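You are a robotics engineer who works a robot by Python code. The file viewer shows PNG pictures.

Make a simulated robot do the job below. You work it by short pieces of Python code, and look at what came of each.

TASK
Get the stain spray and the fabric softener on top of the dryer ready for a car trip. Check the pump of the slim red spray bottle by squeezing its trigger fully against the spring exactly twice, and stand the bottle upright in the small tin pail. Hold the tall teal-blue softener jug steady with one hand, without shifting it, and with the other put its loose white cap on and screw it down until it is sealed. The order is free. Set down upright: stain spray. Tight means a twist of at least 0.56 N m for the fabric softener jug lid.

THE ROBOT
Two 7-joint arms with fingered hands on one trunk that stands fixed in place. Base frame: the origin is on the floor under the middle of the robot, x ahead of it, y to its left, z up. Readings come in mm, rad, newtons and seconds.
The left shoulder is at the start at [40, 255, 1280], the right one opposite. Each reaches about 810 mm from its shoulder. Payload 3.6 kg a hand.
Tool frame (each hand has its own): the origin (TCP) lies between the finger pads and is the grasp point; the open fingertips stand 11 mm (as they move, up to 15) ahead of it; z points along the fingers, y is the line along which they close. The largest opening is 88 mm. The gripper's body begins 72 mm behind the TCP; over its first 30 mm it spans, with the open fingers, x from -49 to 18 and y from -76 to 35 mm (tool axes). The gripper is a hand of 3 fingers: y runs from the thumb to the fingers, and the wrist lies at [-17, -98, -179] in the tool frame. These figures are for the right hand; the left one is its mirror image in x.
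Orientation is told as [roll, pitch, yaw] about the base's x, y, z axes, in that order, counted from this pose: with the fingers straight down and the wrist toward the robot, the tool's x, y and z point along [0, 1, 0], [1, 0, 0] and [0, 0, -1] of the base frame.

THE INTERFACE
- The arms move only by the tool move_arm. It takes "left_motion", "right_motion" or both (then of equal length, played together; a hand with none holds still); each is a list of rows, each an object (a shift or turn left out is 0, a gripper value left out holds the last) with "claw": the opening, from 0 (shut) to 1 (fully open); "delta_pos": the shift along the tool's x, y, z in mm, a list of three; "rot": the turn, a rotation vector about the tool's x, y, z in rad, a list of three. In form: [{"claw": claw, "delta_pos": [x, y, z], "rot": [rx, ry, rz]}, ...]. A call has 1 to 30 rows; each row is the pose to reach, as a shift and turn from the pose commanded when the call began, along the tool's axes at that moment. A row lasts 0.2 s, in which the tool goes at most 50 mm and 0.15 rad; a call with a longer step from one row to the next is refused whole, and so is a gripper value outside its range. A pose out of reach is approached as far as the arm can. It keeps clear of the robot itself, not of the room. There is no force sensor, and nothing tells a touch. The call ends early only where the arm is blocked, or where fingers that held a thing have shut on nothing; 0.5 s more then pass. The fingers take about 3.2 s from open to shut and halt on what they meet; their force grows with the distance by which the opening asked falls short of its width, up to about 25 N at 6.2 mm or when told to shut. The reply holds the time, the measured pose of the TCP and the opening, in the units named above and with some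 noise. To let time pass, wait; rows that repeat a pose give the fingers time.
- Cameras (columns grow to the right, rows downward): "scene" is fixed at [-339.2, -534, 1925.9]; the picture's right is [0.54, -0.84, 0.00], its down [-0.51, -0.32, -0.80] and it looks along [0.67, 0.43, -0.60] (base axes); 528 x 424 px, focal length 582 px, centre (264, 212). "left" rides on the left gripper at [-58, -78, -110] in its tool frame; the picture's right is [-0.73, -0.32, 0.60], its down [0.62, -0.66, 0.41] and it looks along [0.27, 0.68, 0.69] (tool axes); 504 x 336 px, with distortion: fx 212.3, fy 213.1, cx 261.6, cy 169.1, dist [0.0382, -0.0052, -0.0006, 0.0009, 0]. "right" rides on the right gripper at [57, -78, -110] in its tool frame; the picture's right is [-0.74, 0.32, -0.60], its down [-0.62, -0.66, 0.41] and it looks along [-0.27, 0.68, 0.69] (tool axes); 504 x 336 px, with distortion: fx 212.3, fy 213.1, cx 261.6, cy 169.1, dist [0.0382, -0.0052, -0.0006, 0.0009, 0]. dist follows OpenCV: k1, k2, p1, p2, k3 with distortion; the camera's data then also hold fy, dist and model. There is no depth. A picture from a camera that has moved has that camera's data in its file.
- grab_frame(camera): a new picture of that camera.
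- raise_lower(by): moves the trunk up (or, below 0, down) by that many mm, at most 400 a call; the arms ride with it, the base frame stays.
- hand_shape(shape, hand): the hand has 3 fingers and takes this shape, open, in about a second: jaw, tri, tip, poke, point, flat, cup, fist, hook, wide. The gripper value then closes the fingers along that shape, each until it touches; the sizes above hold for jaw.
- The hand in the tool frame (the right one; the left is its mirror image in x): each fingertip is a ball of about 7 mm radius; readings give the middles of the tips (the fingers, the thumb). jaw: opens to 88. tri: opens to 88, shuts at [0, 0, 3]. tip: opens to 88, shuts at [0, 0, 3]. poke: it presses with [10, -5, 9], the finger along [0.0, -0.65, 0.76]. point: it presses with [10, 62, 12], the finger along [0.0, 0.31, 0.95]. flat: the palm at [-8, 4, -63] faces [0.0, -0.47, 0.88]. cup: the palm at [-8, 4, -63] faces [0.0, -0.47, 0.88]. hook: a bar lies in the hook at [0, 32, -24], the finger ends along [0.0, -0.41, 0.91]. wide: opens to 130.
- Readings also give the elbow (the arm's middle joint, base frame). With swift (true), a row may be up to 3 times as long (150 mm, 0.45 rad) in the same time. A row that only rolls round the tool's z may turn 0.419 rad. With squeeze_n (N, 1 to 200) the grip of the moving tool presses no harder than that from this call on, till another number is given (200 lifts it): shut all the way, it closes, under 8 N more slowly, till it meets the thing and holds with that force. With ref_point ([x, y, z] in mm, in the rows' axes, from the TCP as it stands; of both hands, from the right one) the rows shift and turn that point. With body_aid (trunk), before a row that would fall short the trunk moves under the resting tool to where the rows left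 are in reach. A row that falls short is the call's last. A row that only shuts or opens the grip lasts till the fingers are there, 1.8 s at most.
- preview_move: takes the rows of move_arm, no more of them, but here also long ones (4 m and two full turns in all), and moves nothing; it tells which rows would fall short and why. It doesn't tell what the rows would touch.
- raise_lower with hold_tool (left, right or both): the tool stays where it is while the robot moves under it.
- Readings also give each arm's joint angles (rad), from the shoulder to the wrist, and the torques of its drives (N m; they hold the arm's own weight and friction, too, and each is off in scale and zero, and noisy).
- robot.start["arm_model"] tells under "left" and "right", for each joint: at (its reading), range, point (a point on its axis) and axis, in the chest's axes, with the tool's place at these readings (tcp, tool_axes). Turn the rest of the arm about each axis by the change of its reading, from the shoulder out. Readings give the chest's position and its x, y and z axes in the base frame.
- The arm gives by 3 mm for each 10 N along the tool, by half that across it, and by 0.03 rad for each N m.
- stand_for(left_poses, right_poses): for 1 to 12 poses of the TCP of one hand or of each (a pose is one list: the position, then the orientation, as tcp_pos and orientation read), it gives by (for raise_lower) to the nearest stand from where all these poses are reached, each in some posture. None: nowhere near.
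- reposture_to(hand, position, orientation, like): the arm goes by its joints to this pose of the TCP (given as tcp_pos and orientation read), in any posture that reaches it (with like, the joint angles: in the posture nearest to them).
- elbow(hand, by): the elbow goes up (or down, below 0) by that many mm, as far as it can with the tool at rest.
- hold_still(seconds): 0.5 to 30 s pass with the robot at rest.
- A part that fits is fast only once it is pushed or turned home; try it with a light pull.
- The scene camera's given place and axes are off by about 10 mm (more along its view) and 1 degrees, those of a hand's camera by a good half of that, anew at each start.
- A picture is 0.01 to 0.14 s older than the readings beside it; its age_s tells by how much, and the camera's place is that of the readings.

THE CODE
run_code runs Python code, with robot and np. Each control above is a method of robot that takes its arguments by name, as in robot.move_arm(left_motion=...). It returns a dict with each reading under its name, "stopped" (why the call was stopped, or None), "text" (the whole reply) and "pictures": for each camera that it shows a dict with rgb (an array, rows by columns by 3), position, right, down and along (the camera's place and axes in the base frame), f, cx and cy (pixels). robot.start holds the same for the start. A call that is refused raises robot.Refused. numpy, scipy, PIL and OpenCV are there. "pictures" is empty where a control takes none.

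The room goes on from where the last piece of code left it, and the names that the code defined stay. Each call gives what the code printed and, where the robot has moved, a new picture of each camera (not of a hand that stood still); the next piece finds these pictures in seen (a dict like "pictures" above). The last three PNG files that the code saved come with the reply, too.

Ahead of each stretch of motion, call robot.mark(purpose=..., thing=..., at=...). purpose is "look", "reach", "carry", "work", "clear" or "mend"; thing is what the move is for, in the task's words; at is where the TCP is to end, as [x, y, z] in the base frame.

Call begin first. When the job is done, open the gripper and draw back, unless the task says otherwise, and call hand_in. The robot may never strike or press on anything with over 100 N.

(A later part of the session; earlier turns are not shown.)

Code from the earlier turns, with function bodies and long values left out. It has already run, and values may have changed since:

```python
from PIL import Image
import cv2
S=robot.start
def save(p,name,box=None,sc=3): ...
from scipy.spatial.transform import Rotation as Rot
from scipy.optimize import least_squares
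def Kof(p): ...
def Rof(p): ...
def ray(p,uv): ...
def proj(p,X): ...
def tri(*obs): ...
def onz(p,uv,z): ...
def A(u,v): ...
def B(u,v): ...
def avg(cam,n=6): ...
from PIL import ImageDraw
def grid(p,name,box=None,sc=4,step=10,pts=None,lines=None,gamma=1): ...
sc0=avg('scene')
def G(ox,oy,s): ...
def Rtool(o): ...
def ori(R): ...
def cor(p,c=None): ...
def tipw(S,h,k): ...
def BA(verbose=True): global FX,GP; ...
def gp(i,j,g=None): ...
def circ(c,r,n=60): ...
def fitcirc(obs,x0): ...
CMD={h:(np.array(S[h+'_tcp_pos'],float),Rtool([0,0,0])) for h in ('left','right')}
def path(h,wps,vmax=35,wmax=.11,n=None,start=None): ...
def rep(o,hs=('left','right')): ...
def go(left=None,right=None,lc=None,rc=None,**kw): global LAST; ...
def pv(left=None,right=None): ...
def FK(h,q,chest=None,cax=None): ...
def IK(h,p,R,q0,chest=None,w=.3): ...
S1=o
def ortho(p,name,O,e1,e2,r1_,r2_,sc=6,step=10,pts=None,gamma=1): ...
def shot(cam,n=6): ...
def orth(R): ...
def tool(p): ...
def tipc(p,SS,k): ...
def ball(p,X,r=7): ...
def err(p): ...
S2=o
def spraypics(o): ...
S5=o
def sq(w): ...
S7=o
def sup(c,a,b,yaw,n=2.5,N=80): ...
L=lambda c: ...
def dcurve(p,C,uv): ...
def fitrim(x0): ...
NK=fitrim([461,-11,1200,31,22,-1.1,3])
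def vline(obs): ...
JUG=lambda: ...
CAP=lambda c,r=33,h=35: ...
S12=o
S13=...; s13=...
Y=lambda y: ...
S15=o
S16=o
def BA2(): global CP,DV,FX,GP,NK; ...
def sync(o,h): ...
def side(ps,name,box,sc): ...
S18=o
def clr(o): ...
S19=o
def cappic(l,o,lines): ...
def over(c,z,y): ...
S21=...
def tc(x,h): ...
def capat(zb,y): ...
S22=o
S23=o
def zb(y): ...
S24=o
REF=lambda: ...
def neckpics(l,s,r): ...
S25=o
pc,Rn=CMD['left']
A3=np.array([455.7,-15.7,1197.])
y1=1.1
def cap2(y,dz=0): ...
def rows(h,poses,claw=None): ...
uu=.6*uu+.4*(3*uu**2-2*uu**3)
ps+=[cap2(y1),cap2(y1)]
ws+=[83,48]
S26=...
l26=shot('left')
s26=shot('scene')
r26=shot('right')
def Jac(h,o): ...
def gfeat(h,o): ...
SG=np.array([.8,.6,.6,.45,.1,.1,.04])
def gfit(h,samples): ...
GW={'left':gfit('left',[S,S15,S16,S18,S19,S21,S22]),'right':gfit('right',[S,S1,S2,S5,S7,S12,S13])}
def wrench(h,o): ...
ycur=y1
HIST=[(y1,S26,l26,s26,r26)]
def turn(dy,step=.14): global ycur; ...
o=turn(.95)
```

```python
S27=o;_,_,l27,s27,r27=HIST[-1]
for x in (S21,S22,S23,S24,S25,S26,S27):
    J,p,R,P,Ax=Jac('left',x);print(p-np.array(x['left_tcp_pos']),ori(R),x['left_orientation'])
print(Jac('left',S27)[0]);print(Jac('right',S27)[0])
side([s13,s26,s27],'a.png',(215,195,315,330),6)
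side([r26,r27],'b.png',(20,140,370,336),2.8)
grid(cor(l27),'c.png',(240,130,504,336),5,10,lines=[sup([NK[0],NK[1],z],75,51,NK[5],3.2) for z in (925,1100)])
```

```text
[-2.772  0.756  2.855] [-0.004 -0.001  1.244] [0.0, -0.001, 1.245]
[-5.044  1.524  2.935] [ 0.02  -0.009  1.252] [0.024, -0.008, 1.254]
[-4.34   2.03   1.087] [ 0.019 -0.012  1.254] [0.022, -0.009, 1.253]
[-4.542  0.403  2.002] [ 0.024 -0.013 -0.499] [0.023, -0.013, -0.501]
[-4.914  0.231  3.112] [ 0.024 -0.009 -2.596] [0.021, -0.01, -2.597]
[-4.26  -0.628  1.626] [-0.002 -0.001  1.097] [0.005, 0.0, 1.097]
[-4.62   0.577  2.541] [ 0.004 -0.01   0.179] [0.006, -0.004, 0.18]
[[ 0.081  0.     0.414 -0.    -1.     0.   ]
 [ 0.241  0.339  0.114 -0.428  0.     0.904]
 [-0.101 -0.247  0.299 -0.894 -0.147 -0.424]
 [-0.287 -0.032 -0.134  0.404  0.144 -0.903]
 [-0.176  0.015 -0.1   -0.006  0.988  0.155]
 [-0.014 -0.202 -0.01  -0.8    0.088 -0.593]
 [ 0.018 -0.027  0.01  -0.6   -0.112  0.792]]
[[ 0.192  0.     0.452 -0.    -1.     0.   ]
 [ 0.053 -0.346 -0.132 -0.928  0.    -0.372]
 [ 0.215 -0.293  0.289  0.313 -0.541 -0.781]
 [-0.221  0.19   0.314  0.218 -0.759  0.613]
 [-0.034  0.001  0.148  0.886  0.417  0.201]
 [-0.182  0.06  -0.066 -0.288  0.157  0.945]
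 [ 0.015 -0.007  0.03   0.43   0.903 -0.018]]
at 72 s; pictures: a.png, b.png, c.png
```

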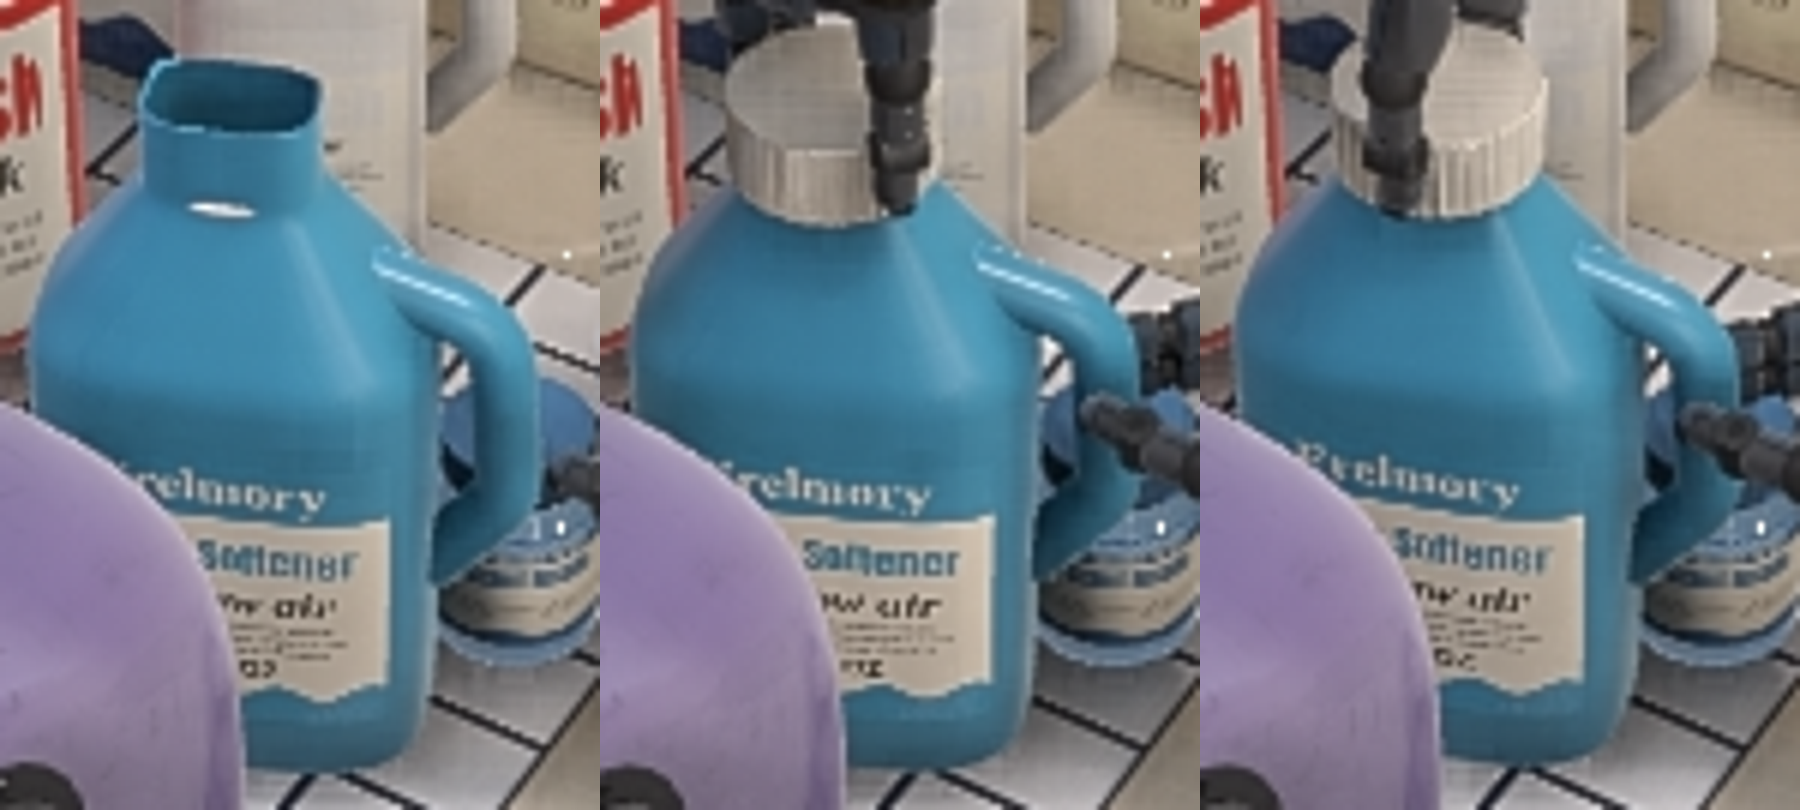

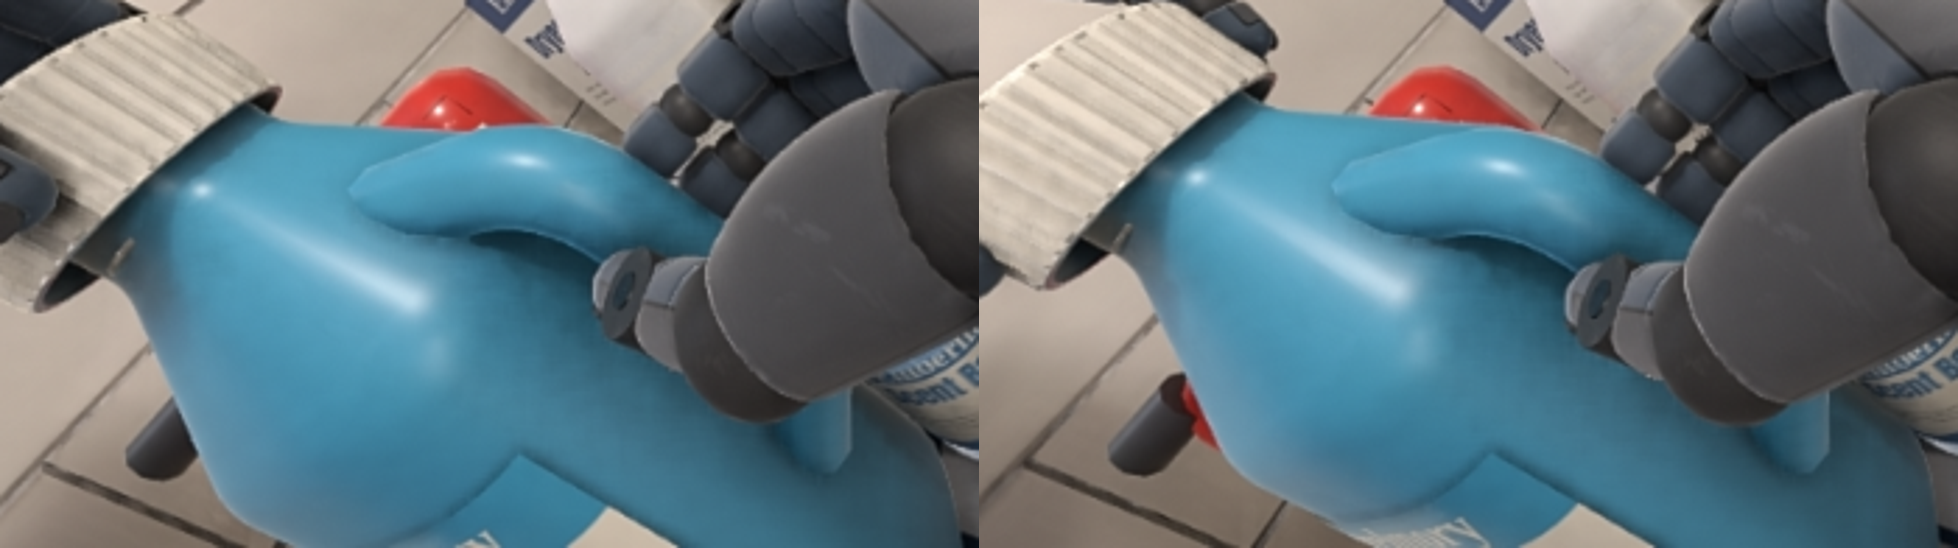

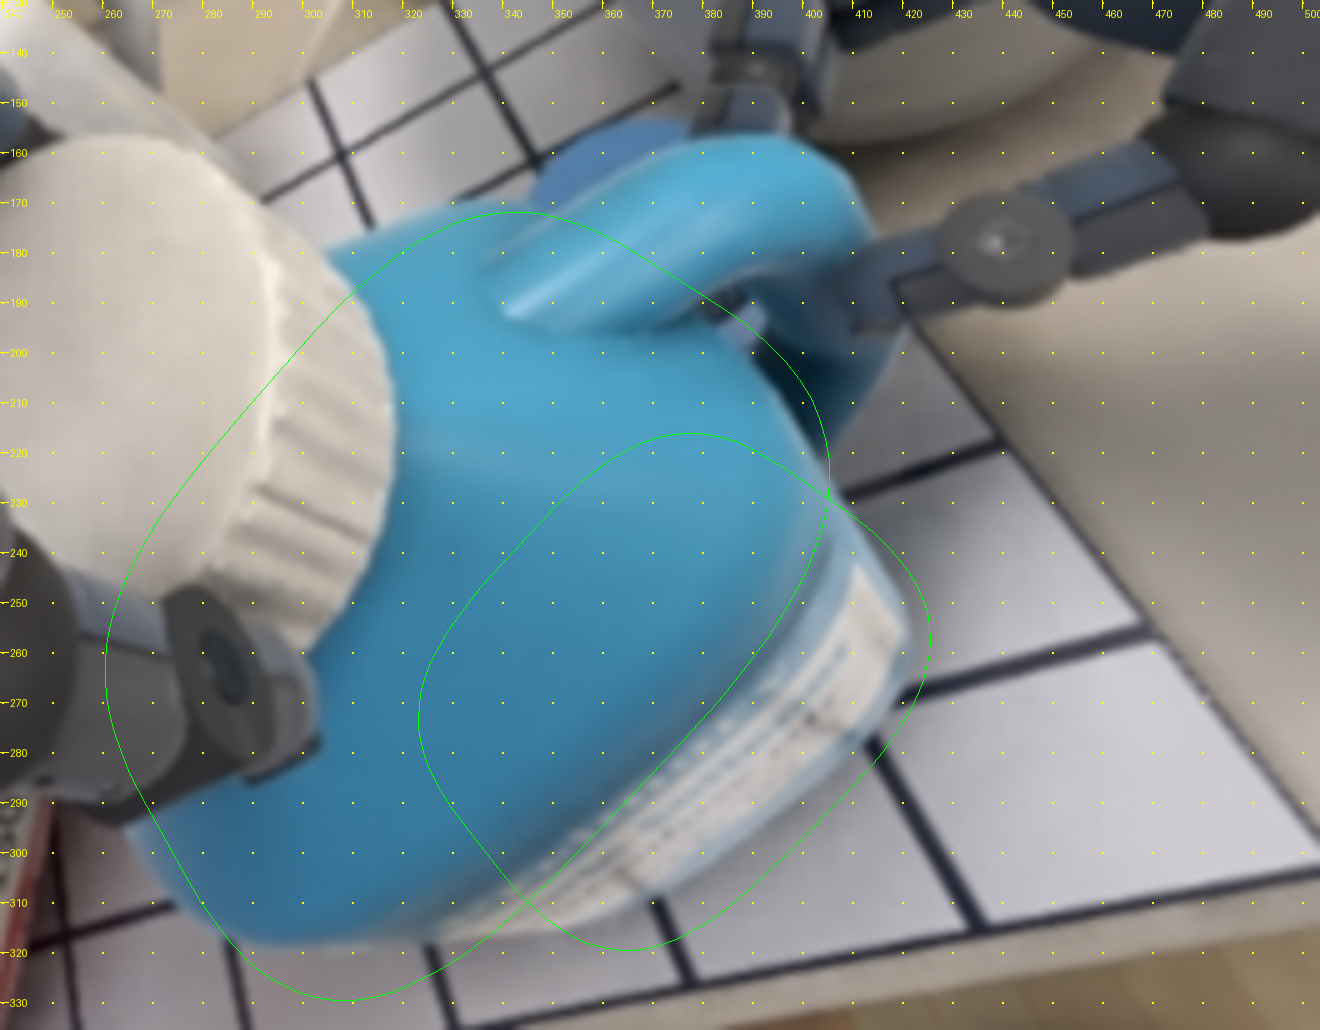

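```python
gR=G(0,120,5);gS=G(205,170,6);gL=G(240,130,5)
def fitbot(obs,x0=(456,-16,1178)):
    s=least_squares(lambda x:np.concatenate([dcurve(cor(p),circ(x,36.9,120),np.array(uv))/w for p,uv,w in obs]),x0);print(s.x,np.round(s.fun,1));return s.x
b26=fitbot([(r26,[gR(*q) for q in [(157,655),(185,597),(280,490),(400,380),(520,285),(590,252),(603,262),(585,303),(230,630)]],1),(s26,[gS(*q) for q in [(188,315),(215,355),(260,373),(300,376),(400,310)]],.5)])
b27=fitbot([(r27,[gR(*q) for q in [(213,613),(240,565),(330,460),(440,362),(550,268),(620,229),(632,240),(612,285),(280,588)]],1),(s27,[gS(*q) for q in [(193,305),(222,347),(300,367),(350,358),(403,300)]],.5),(l27,[gL(*q) for q in [(365,300),(394,400),(388,490),(360,575),(320,635)]],1)])
print(b27-b26)
for h in ('left','right'):
    print(h,np.mean([tipw(S27,h,k)-tipw(S26,h,k) for k in (0,1,2,2)],0))
```

```text
[ 455.847  -16.096 1177.763] [0.2 0.1 0.2 0.  0.3 0.3 0.2 0.4 0.1 0.2 0.1 0.1 0.1 0.2]
[ 461.116  -13.331 1177.738] [0.5 0.2 0.  0.9 0.1 0.2 0.3 0.4 0.8 0.8 0.1 0.7 1.  0.8 0.3 0.8 0.8 0.  0.4]
[ 5.269  2.766 -0.025]
left [ 5.533 -0.326 -0.658]
right [-4.942 -3.344 -2.089]
at 72 s; pictures: none, as the robot has not moved
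```

```python
pl,_=CMD['left'];pr,Rr=CMD['right']
fs=(.3,.7,1)
o=go(left=[(pl+f*np.array([-5.8,-2.8,0]),Y(ycur-.03*f)) for f in fs],right=[(pr+f*np.array([3.8,2.3,0]),Rr) for f in fs]);ycur-=.03;S28=o
l28,s28,r28=shot('left'),shot('scene'),shot('right');err(l28);err(r28);neckpics(l28,s28,r28)
print('lag',o['left_orientation'][2]-ycur);wrench('left',o);wrench('right',o)
side([l26,l27,l28],'a.png',(250,160,330,300),6)
```

```text
t 73.4 stopped None chest [23.0, -1.0, 1279.6]
left [452.1, -13.9, 1196.5] [0.006, -0.007, 0.159] w 61.6 tips [[-9.7, 43.9, 2.8], [9.1, 43.8, 3.3], [-3.7, -37.1, 3.3]] 
  q [2.065, 0.152, -1.712, 1.798, 1.34, -1.552, 1.798] tau [14.18, -1.49, 7.39, 0.66, 0.47, 1.59, -0.54] elbow [327.4, 273.4, 1410.0]
right [496.5, -110.7, 1085.9] [1.547, 0.001, 0.209] w 18.1 tips [[9.2, 14.1, 2.4], [-9.5, 13.7, 1.6], [-0.4, -19.5, 1.9]] 
  q [0.447, 0.562, -0.45, 1.66, -1.161, 0.728, -2.829] tau [6.84, 1.28, 3.77, 0.41, -0.24, -1.17, -0.1] elbow [170.9, -408.1, 1039.2]
actual [ 451.416  -14.117 1195.457] [ 0.006 -0.009  0.159] err [ 2.702  4.562 -0.539]
actual [ 498.086 -110.679 1085.3  ] [1.548 0.    0.208] err [-1.714 -0.879  1.2  ]
lag 0.03899999999999987
left dtau [-0.425 -3.553  2.192  3.186  1.012  1.548 -0.588] wrench [-7.381 -4.06   0.077 -0.126 -0.067 -0.825] sdMz 0.14
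right dtau [ 0.711 -1.422 -1.313 -2.077 -0.672 -1.08  -0.031] wrench [10.414  6.599 -3.451  0.147 -0.1    0.301] sdMz 0.58
at 73 s; pictures: scene, left, b.png, c.png, a.png
```

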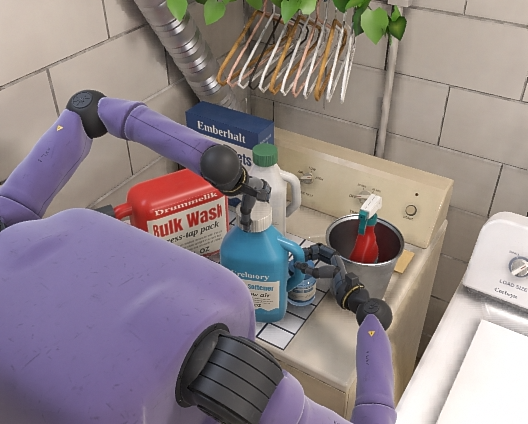

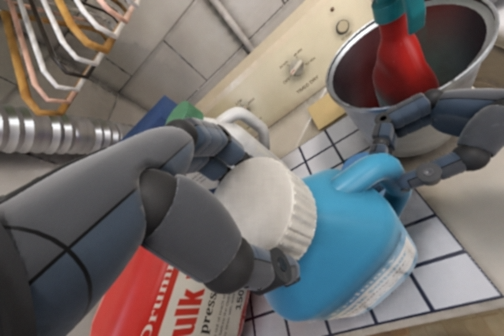

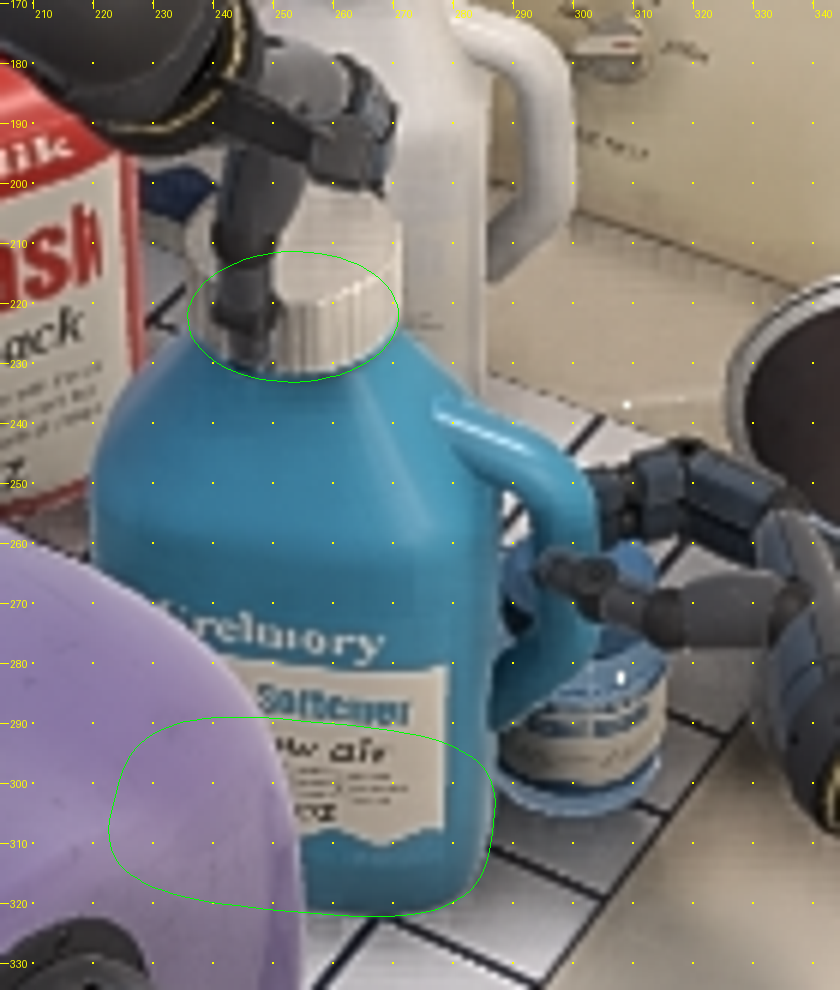

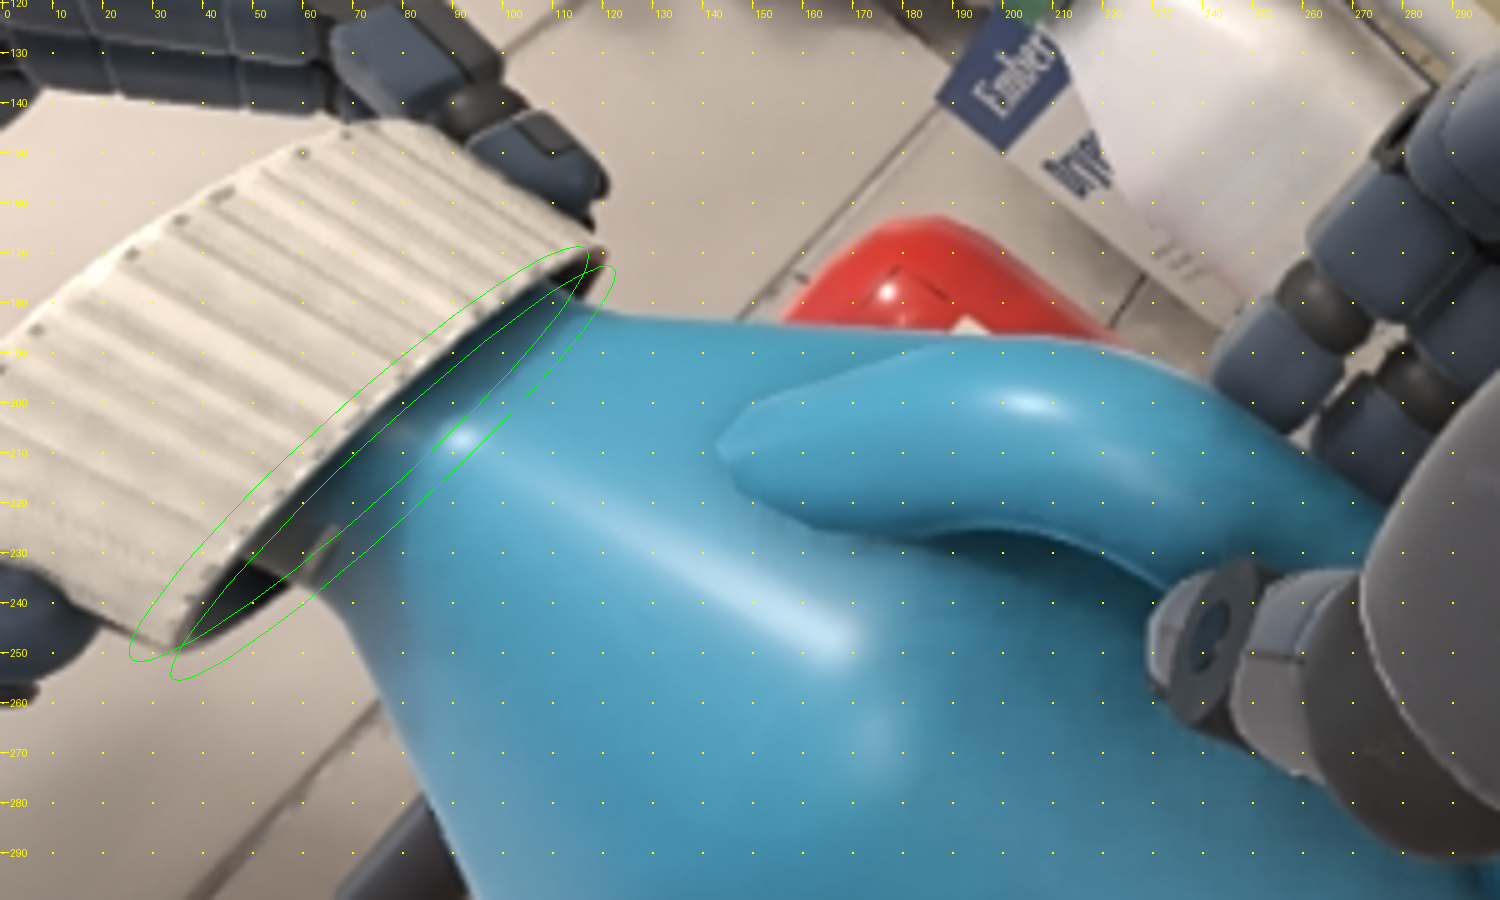

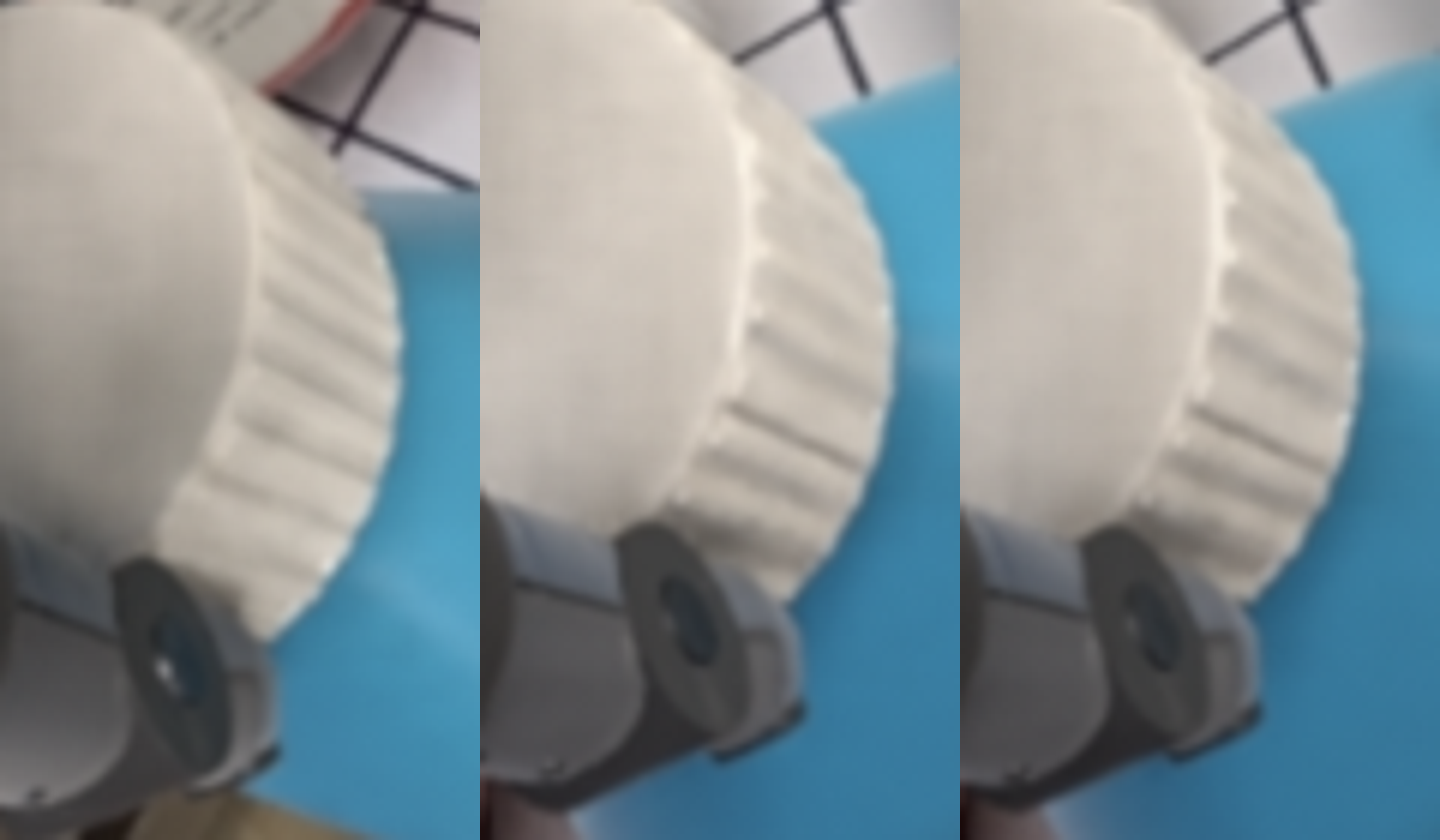

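```python
robot.mark(purpose='clear',thing='white cap of the softener jug',at=[430,70,1310])
pl2,_=CMD['left'];pr2,_=CMD['right']
L_=[(pl2+(pl-pl2)*f,Y(ycur+.12*f)) for f in (.5,1)];R_=[(pr2+(pr-pr2)*f,Rr) for f in (.5,1)];ws=[.55,.72]
L_+=[L_[-1]];ws+=[1.]
up=path('left',[(pl+[0,0,42],Y(ycur+.12)),([430,70,1310],Y(0.1))],vmax=24,start=L_[-1])
L_+=up;ws+=[1.]*len(up);R_+=[R_[-1]]*(len(L_)-2)
o=go(left=L_,right=R_,lc=ws);S29=o
l29,s29,r29=shot('left'),shot('scene'),shot('right');neckpics(l29,s29,r29);wrench('right',o)
```

```text
t 77.6 stopped None chest [24.1, -0.6, 1278.6]
left [429.8, 71.8, 1310.1] [0.002, 0.004, 0.098] w 82.4 tips [[-9.9, 51.8, 2.8], [10.0, 52.4, 2.8], [-1.9, -52.3, 1.3]] 
  q [2.218, 0.443, -1.527, 1.901, 1.529, -1.665, 1.534] tau [13.41, 0.21, 4.57, -3.85, -0.58, 0.15, 0.08] elbow [283.7, 363.3, 1446.8]
right [495.2, -110.6, 1086.9] [1.546, -0.002, 0.199] w 17.6 tips [[10.7, 16.0, 3.0], [-10.0, 16.6, 3.7], [1.1, -16.6, 2.4]] 
  q [0.436, 0.567, -0.447, 1.677, -1.166, 0.712, -2.822] tau [5.16, 3.38, 4.24, 2.0, 0.26, 0.04, -0.16] elbow [166.6, -412.2, 1037.3]
right dtau [-0.868  0.635 -0.845 -0.487 -0.164  0.134 -0.091] wrench [-1.572 -0.763 -1.73   0.077 -0.058 -0.188] sdMz 0.57
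at 78 s; pictures: scene, left, a.png, b.png, c.png
```

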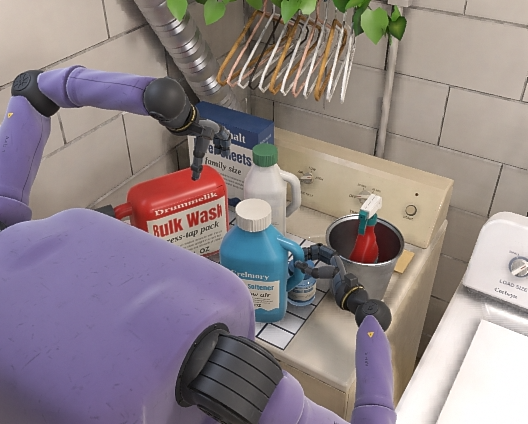

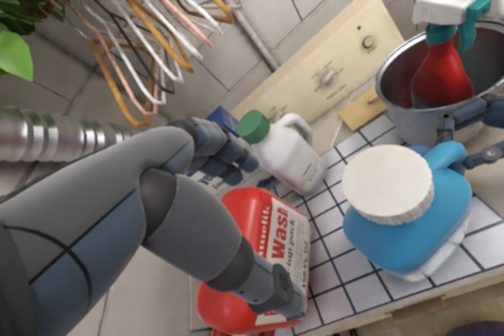

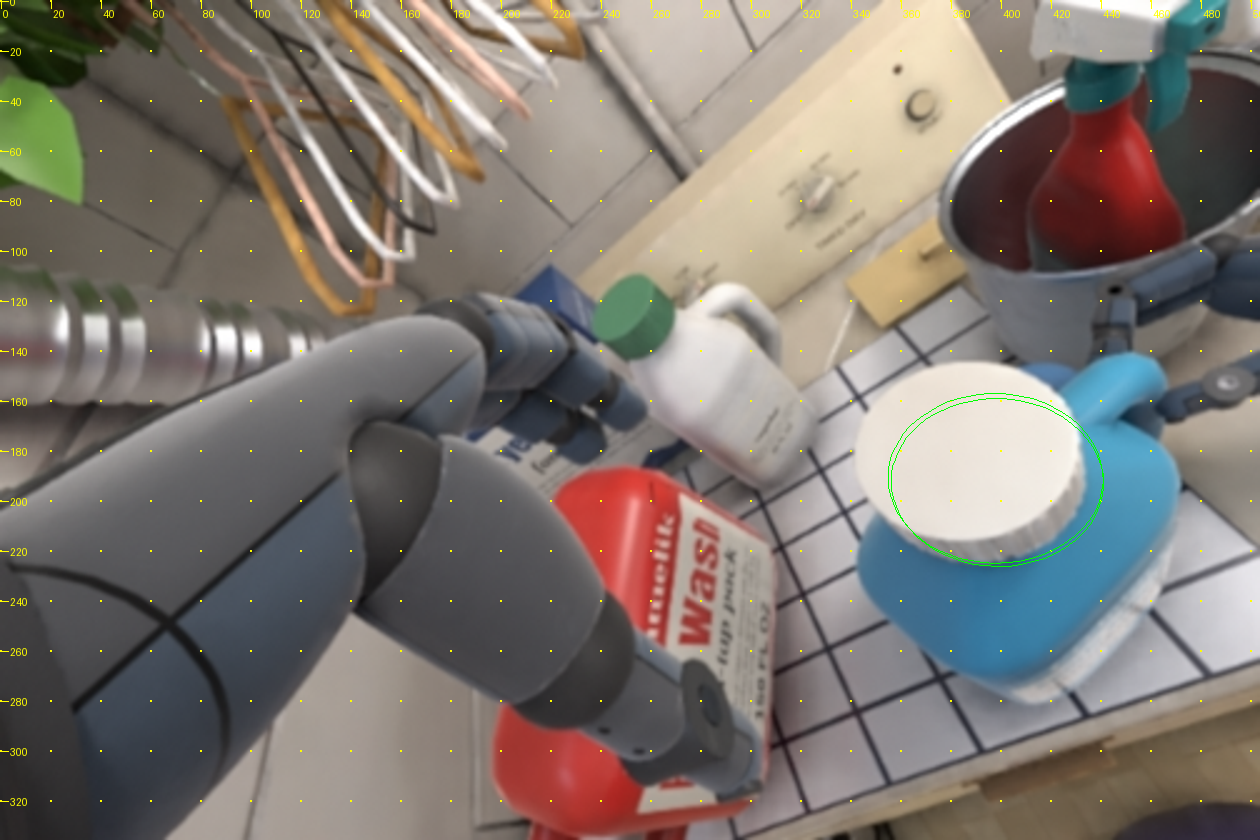

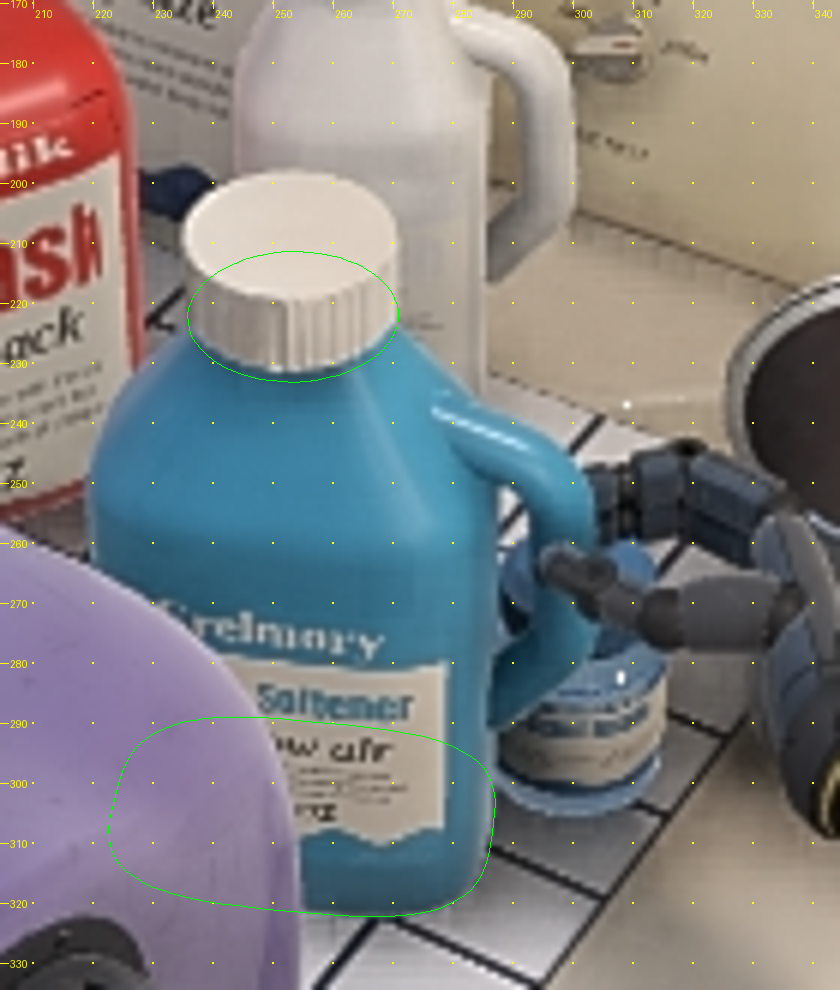

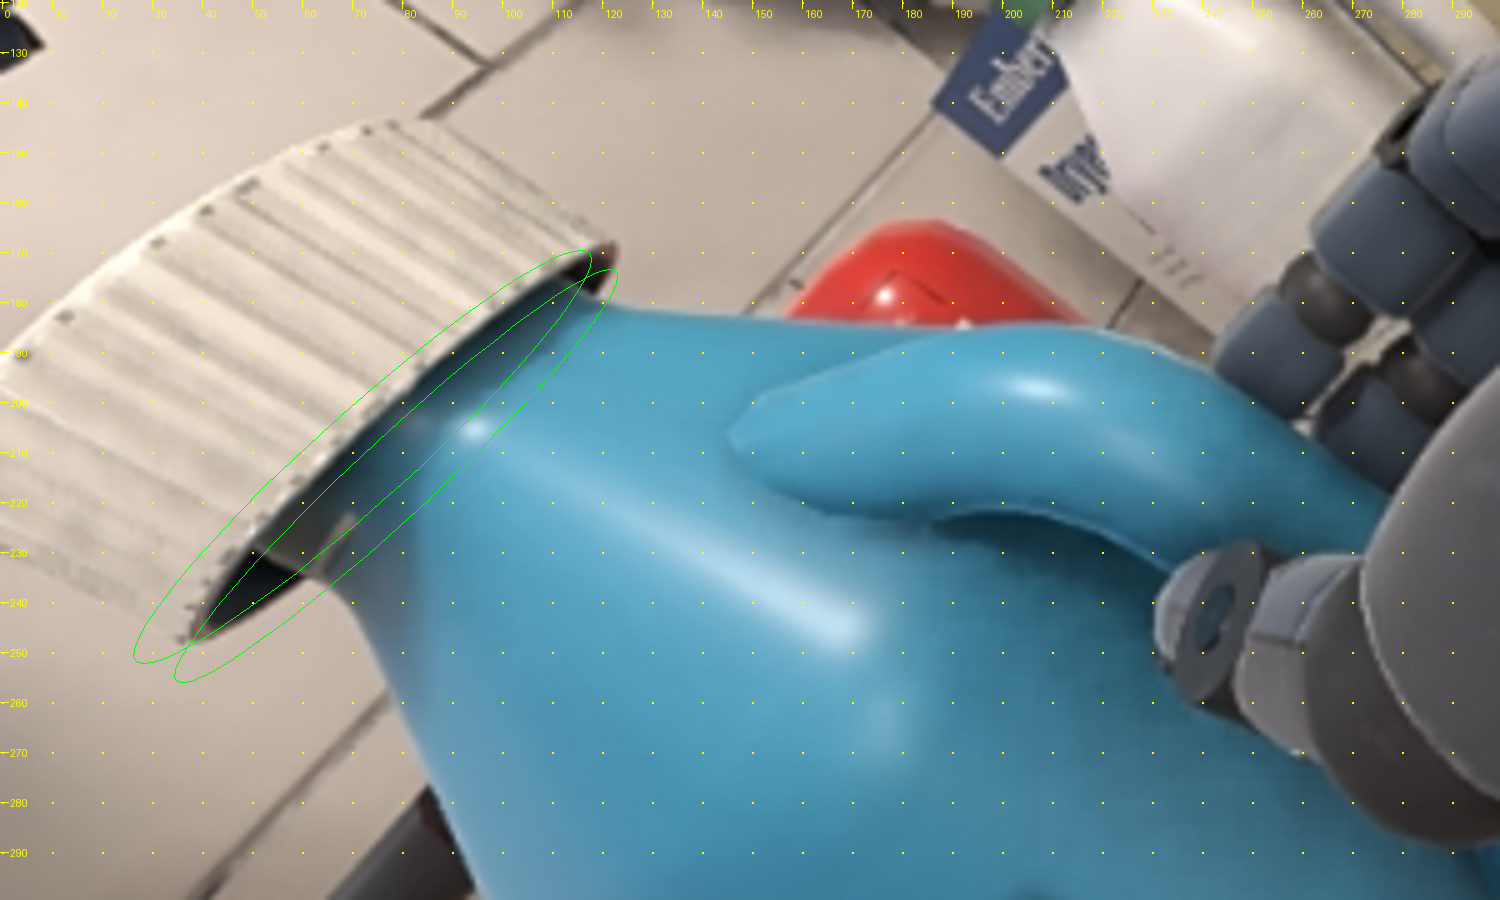

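```python
def unroll(p,c,a0=-190,a1=-20,z0=1150,z1=1215,R=36.7,sc=8):
    a=np.radians(np.arange(a0,a1,1/sc));z=np.arange(z1,z0,-1/4)
    AA,ZZ=np.meshgrid(a,z);X=np.stack([c[0]+R*np.cos(AA),c[1]+R*np.sin(AA),ZZ+c[2]-1177.7],-1)
    uv=proj(cor(p),X.reshape(-1,3)).reshape(*AA.shape,2).astype(np.float32)
    im=cv2.remap(p['rgb'].astype(np.float32),uv[...,0],uv[...,1],cv2.INTER_CUBIC)
    im=Image.fromarray(np.clip((im-130)*2.2,0,255).astype(np.uint8));d=ImageDraw.Draw(im)
    for k in range(a0,a1,10): d.text(((k-a0)*sc,230),'|'+str(k),fill=(255,255,0))
    return im
B_={}
for nm,r,pts in (('27',r27,[(213,613),(240,565),(330,460),(440,362),(550,268),(620,229),(632,240),(612,285),(280,588)]),
 ('28',r28,[(170,651),(198,598),(290,490),(405,382),(525,285),(594,247),(606,257),(587,300),(240,620)]),
 ('29',r29,[(186,641),(213,590),(305,483),(420,376),(535,280),(607,241),(618,251),(600,294),(255,611)])):
    B_[nm]=fitbot([(r,[gR(*q) for q in pts],1)])
ims=[unroll(r,B_[n]) for n,r in (('27',r27),('28',r28),('29',r29))]
W=Image.new('RGB',(ims[0].width,sum(i.height for i in ims)))
for k,i in enumerate(ims): W.paste(i,(0,k*i.height))
W.save('a.png')
# jug azimuth from the handle's upper root, a fixed point on the jug
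for n,r,uv in (('27',r27,(730,432)),('28',r28,(714,447)),('29',r29,(728,435))):
    o_,v=ray(cor(r),gR(*uv));c=B_[n];d=o_[:2]-c[:2];a=v[:2]@v[:2];b=d@v[:2];t=(-b-np.sqrt(b*b-a*(d@d-52**2)))/a;X=o_+t*v
    print(n,np.degrees(np.arctan2(X[1]-c[1],X[0]-c[0])),X)
```

```text
[ 460.963  -13.325 1177.734] [0.3 0.2 0.  0.9 0.1 0.3 0.2 0.4 0.9]
[ 457.794  -12.491 1178.181] [0.4 0.8 0.3 0.3 0.2 0.6 0.3 0.1 0.7]
[ 459.696  -14.282 1177.955] [0.3 0.6 0.3 0.5 0.3 0.5 0.4 0.1 0.7]
27 -77.13074337316465 [ 472.544  -64.018 1143.303]
28 -73.85329645376224 [ 472.255  -62.44  1143.432]
29 -73.96923814147155 [ 474.056  -64.26  1143.645]
at 78 s; pictures: a.png
```

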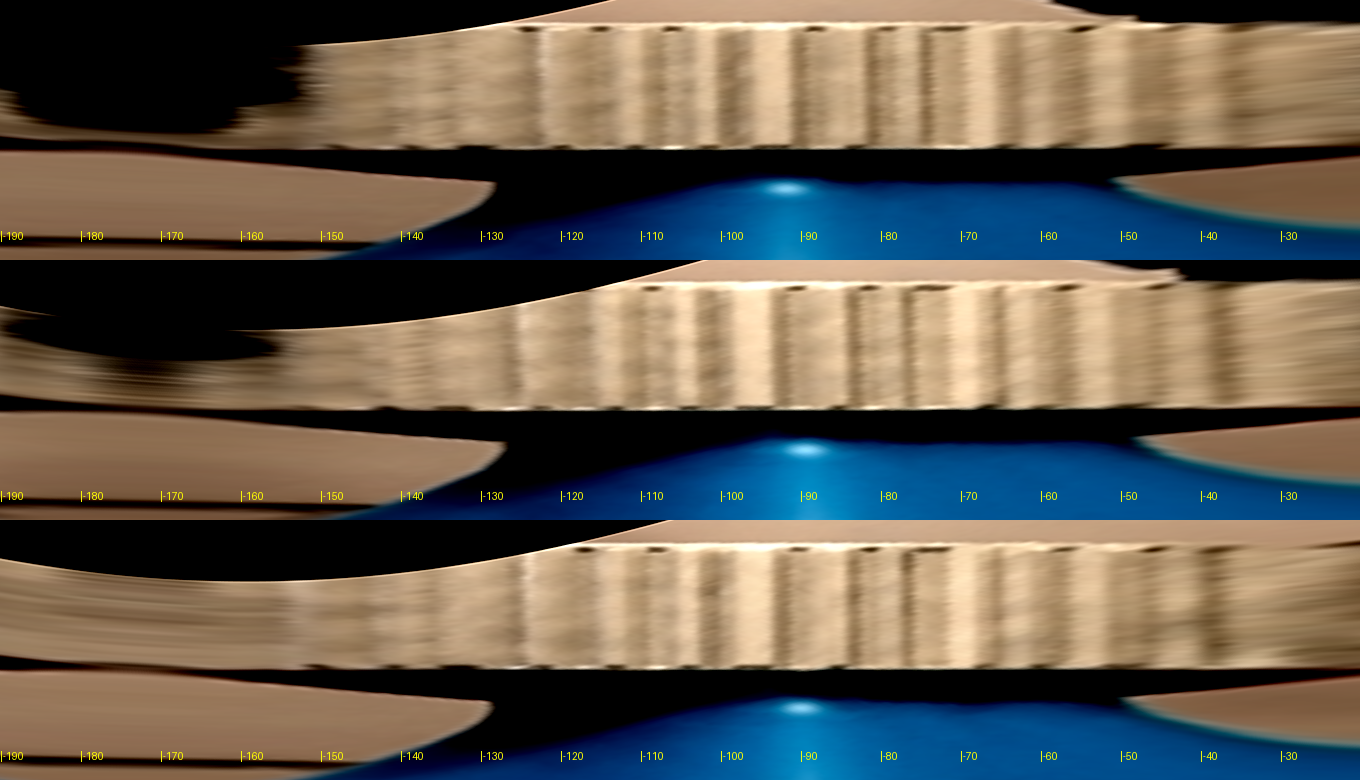

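```python
robot.mark(purpose='clear',thing='handle of the softener jug',at=[440,-240,1150])
pr,Rr=CMD['right']
ps=[(pr,Rr)];ws=[46/88]
p2=path('right',[([495,-150,1090],Rr),([440,-240,1150],Rtool([1.4,0,.1]))],vmax=22)
ps+=p2;ws+=[min(1,(46+max(0,k-1)*7)/88) for k in range(len(p2))];ws[-1]=1.
o=pv(right=ps)
o=go(right=ps,rc=ws);rep(o,['left'])
s30=shot('scene');r30=shot('right');l30=shot('left')
side([sc0,s30],'a.png',(100,90,460,380),2.7)
side([{'rgb':np.clip(np.abs(s30['rgb']-sc0['rgb'])*3,0,255)}],'b.png',(100,0,460,380),2.7)
grid(cor(r30),'c.png',None,2.5,20,lines=[[[647,-194,920],[647,-194,1190]]])
```

```text
every row is in reach
right fingertips at the last pose, as now bent (base frame): [[455.0, -232.0, 1161.0], [456.0, -235.0, 1141.0], [423.0, -238.0, 1151.0]]
t 81.0 stopped None chest [23.9, -1.1, 1278.6]
right [440.6, -236.5, 1149.8] [1.401, -0.002, 0.096] w 83.1 tips [[9.7, 50.3, 2.2], [-9.3, 51.4, 2.7], [0.1, -52.4, 1.5]] 
  q [0.166, 0.991, -0.101, 1.984, -1.054, 0.71, -2.686] tau [3.88, 6.05, 5.95, 1.09, 0.39, -0.14, -0.19] elbow [89.4, -513.9, 1108.4]
t 81.0 stopped None chest [23.9, -1.1, 1278.6]
left [430.9, 70.1, 1307.6] [0.002, 0.004, 0.098] w 82.4 tips [[-9.9, 51.8, 2.8], [10.0, 52.4, 2.8], [-1.9, -52.3, 1.3]] 
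  q [2.218, 0.442, -1.529, 1.899, 1.529, -1.663, 1.534] tau [12.95, 0.24, 4.48, -3.85, -0.59, 0.15, 0.03] elbow [284.0, 361.2, 1446.3]
at 81 s; pictures: scene, right, a.png, b.png, c.png
```

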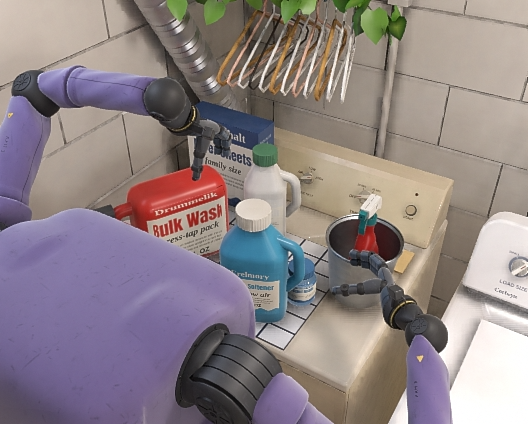

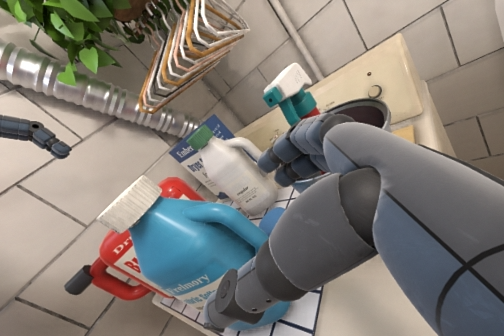

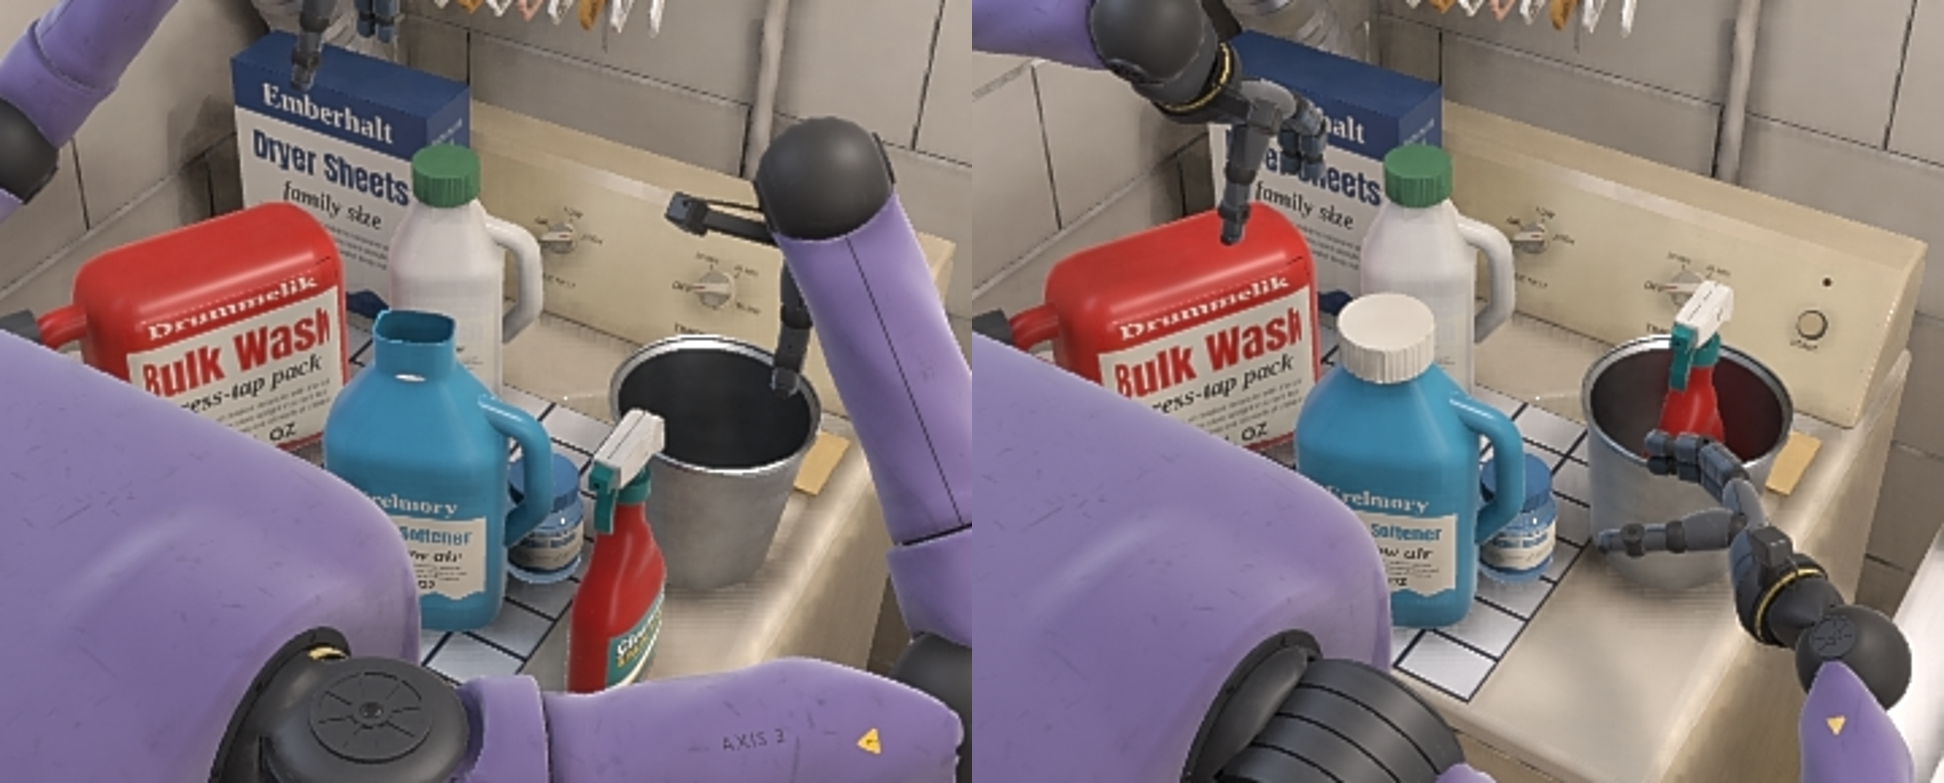

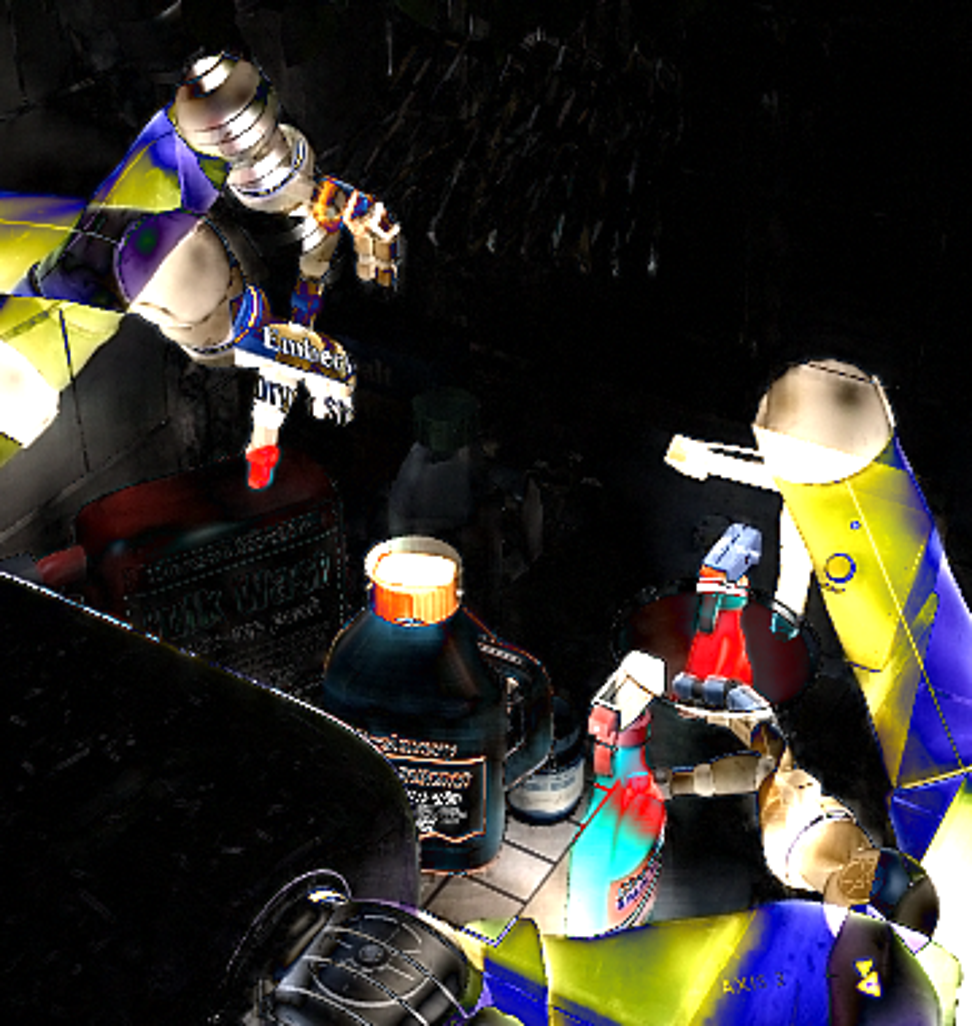

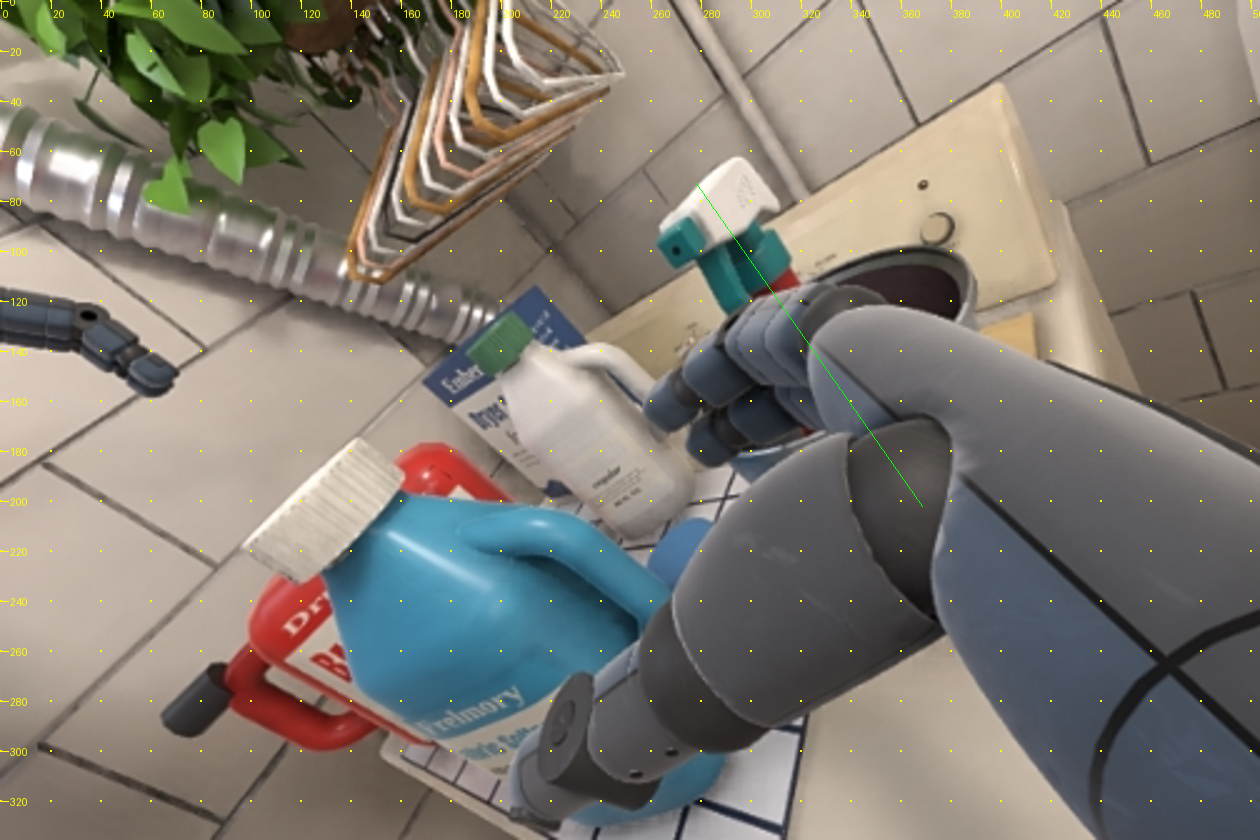

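Request:
hand_in()

```text
Handed in.
```

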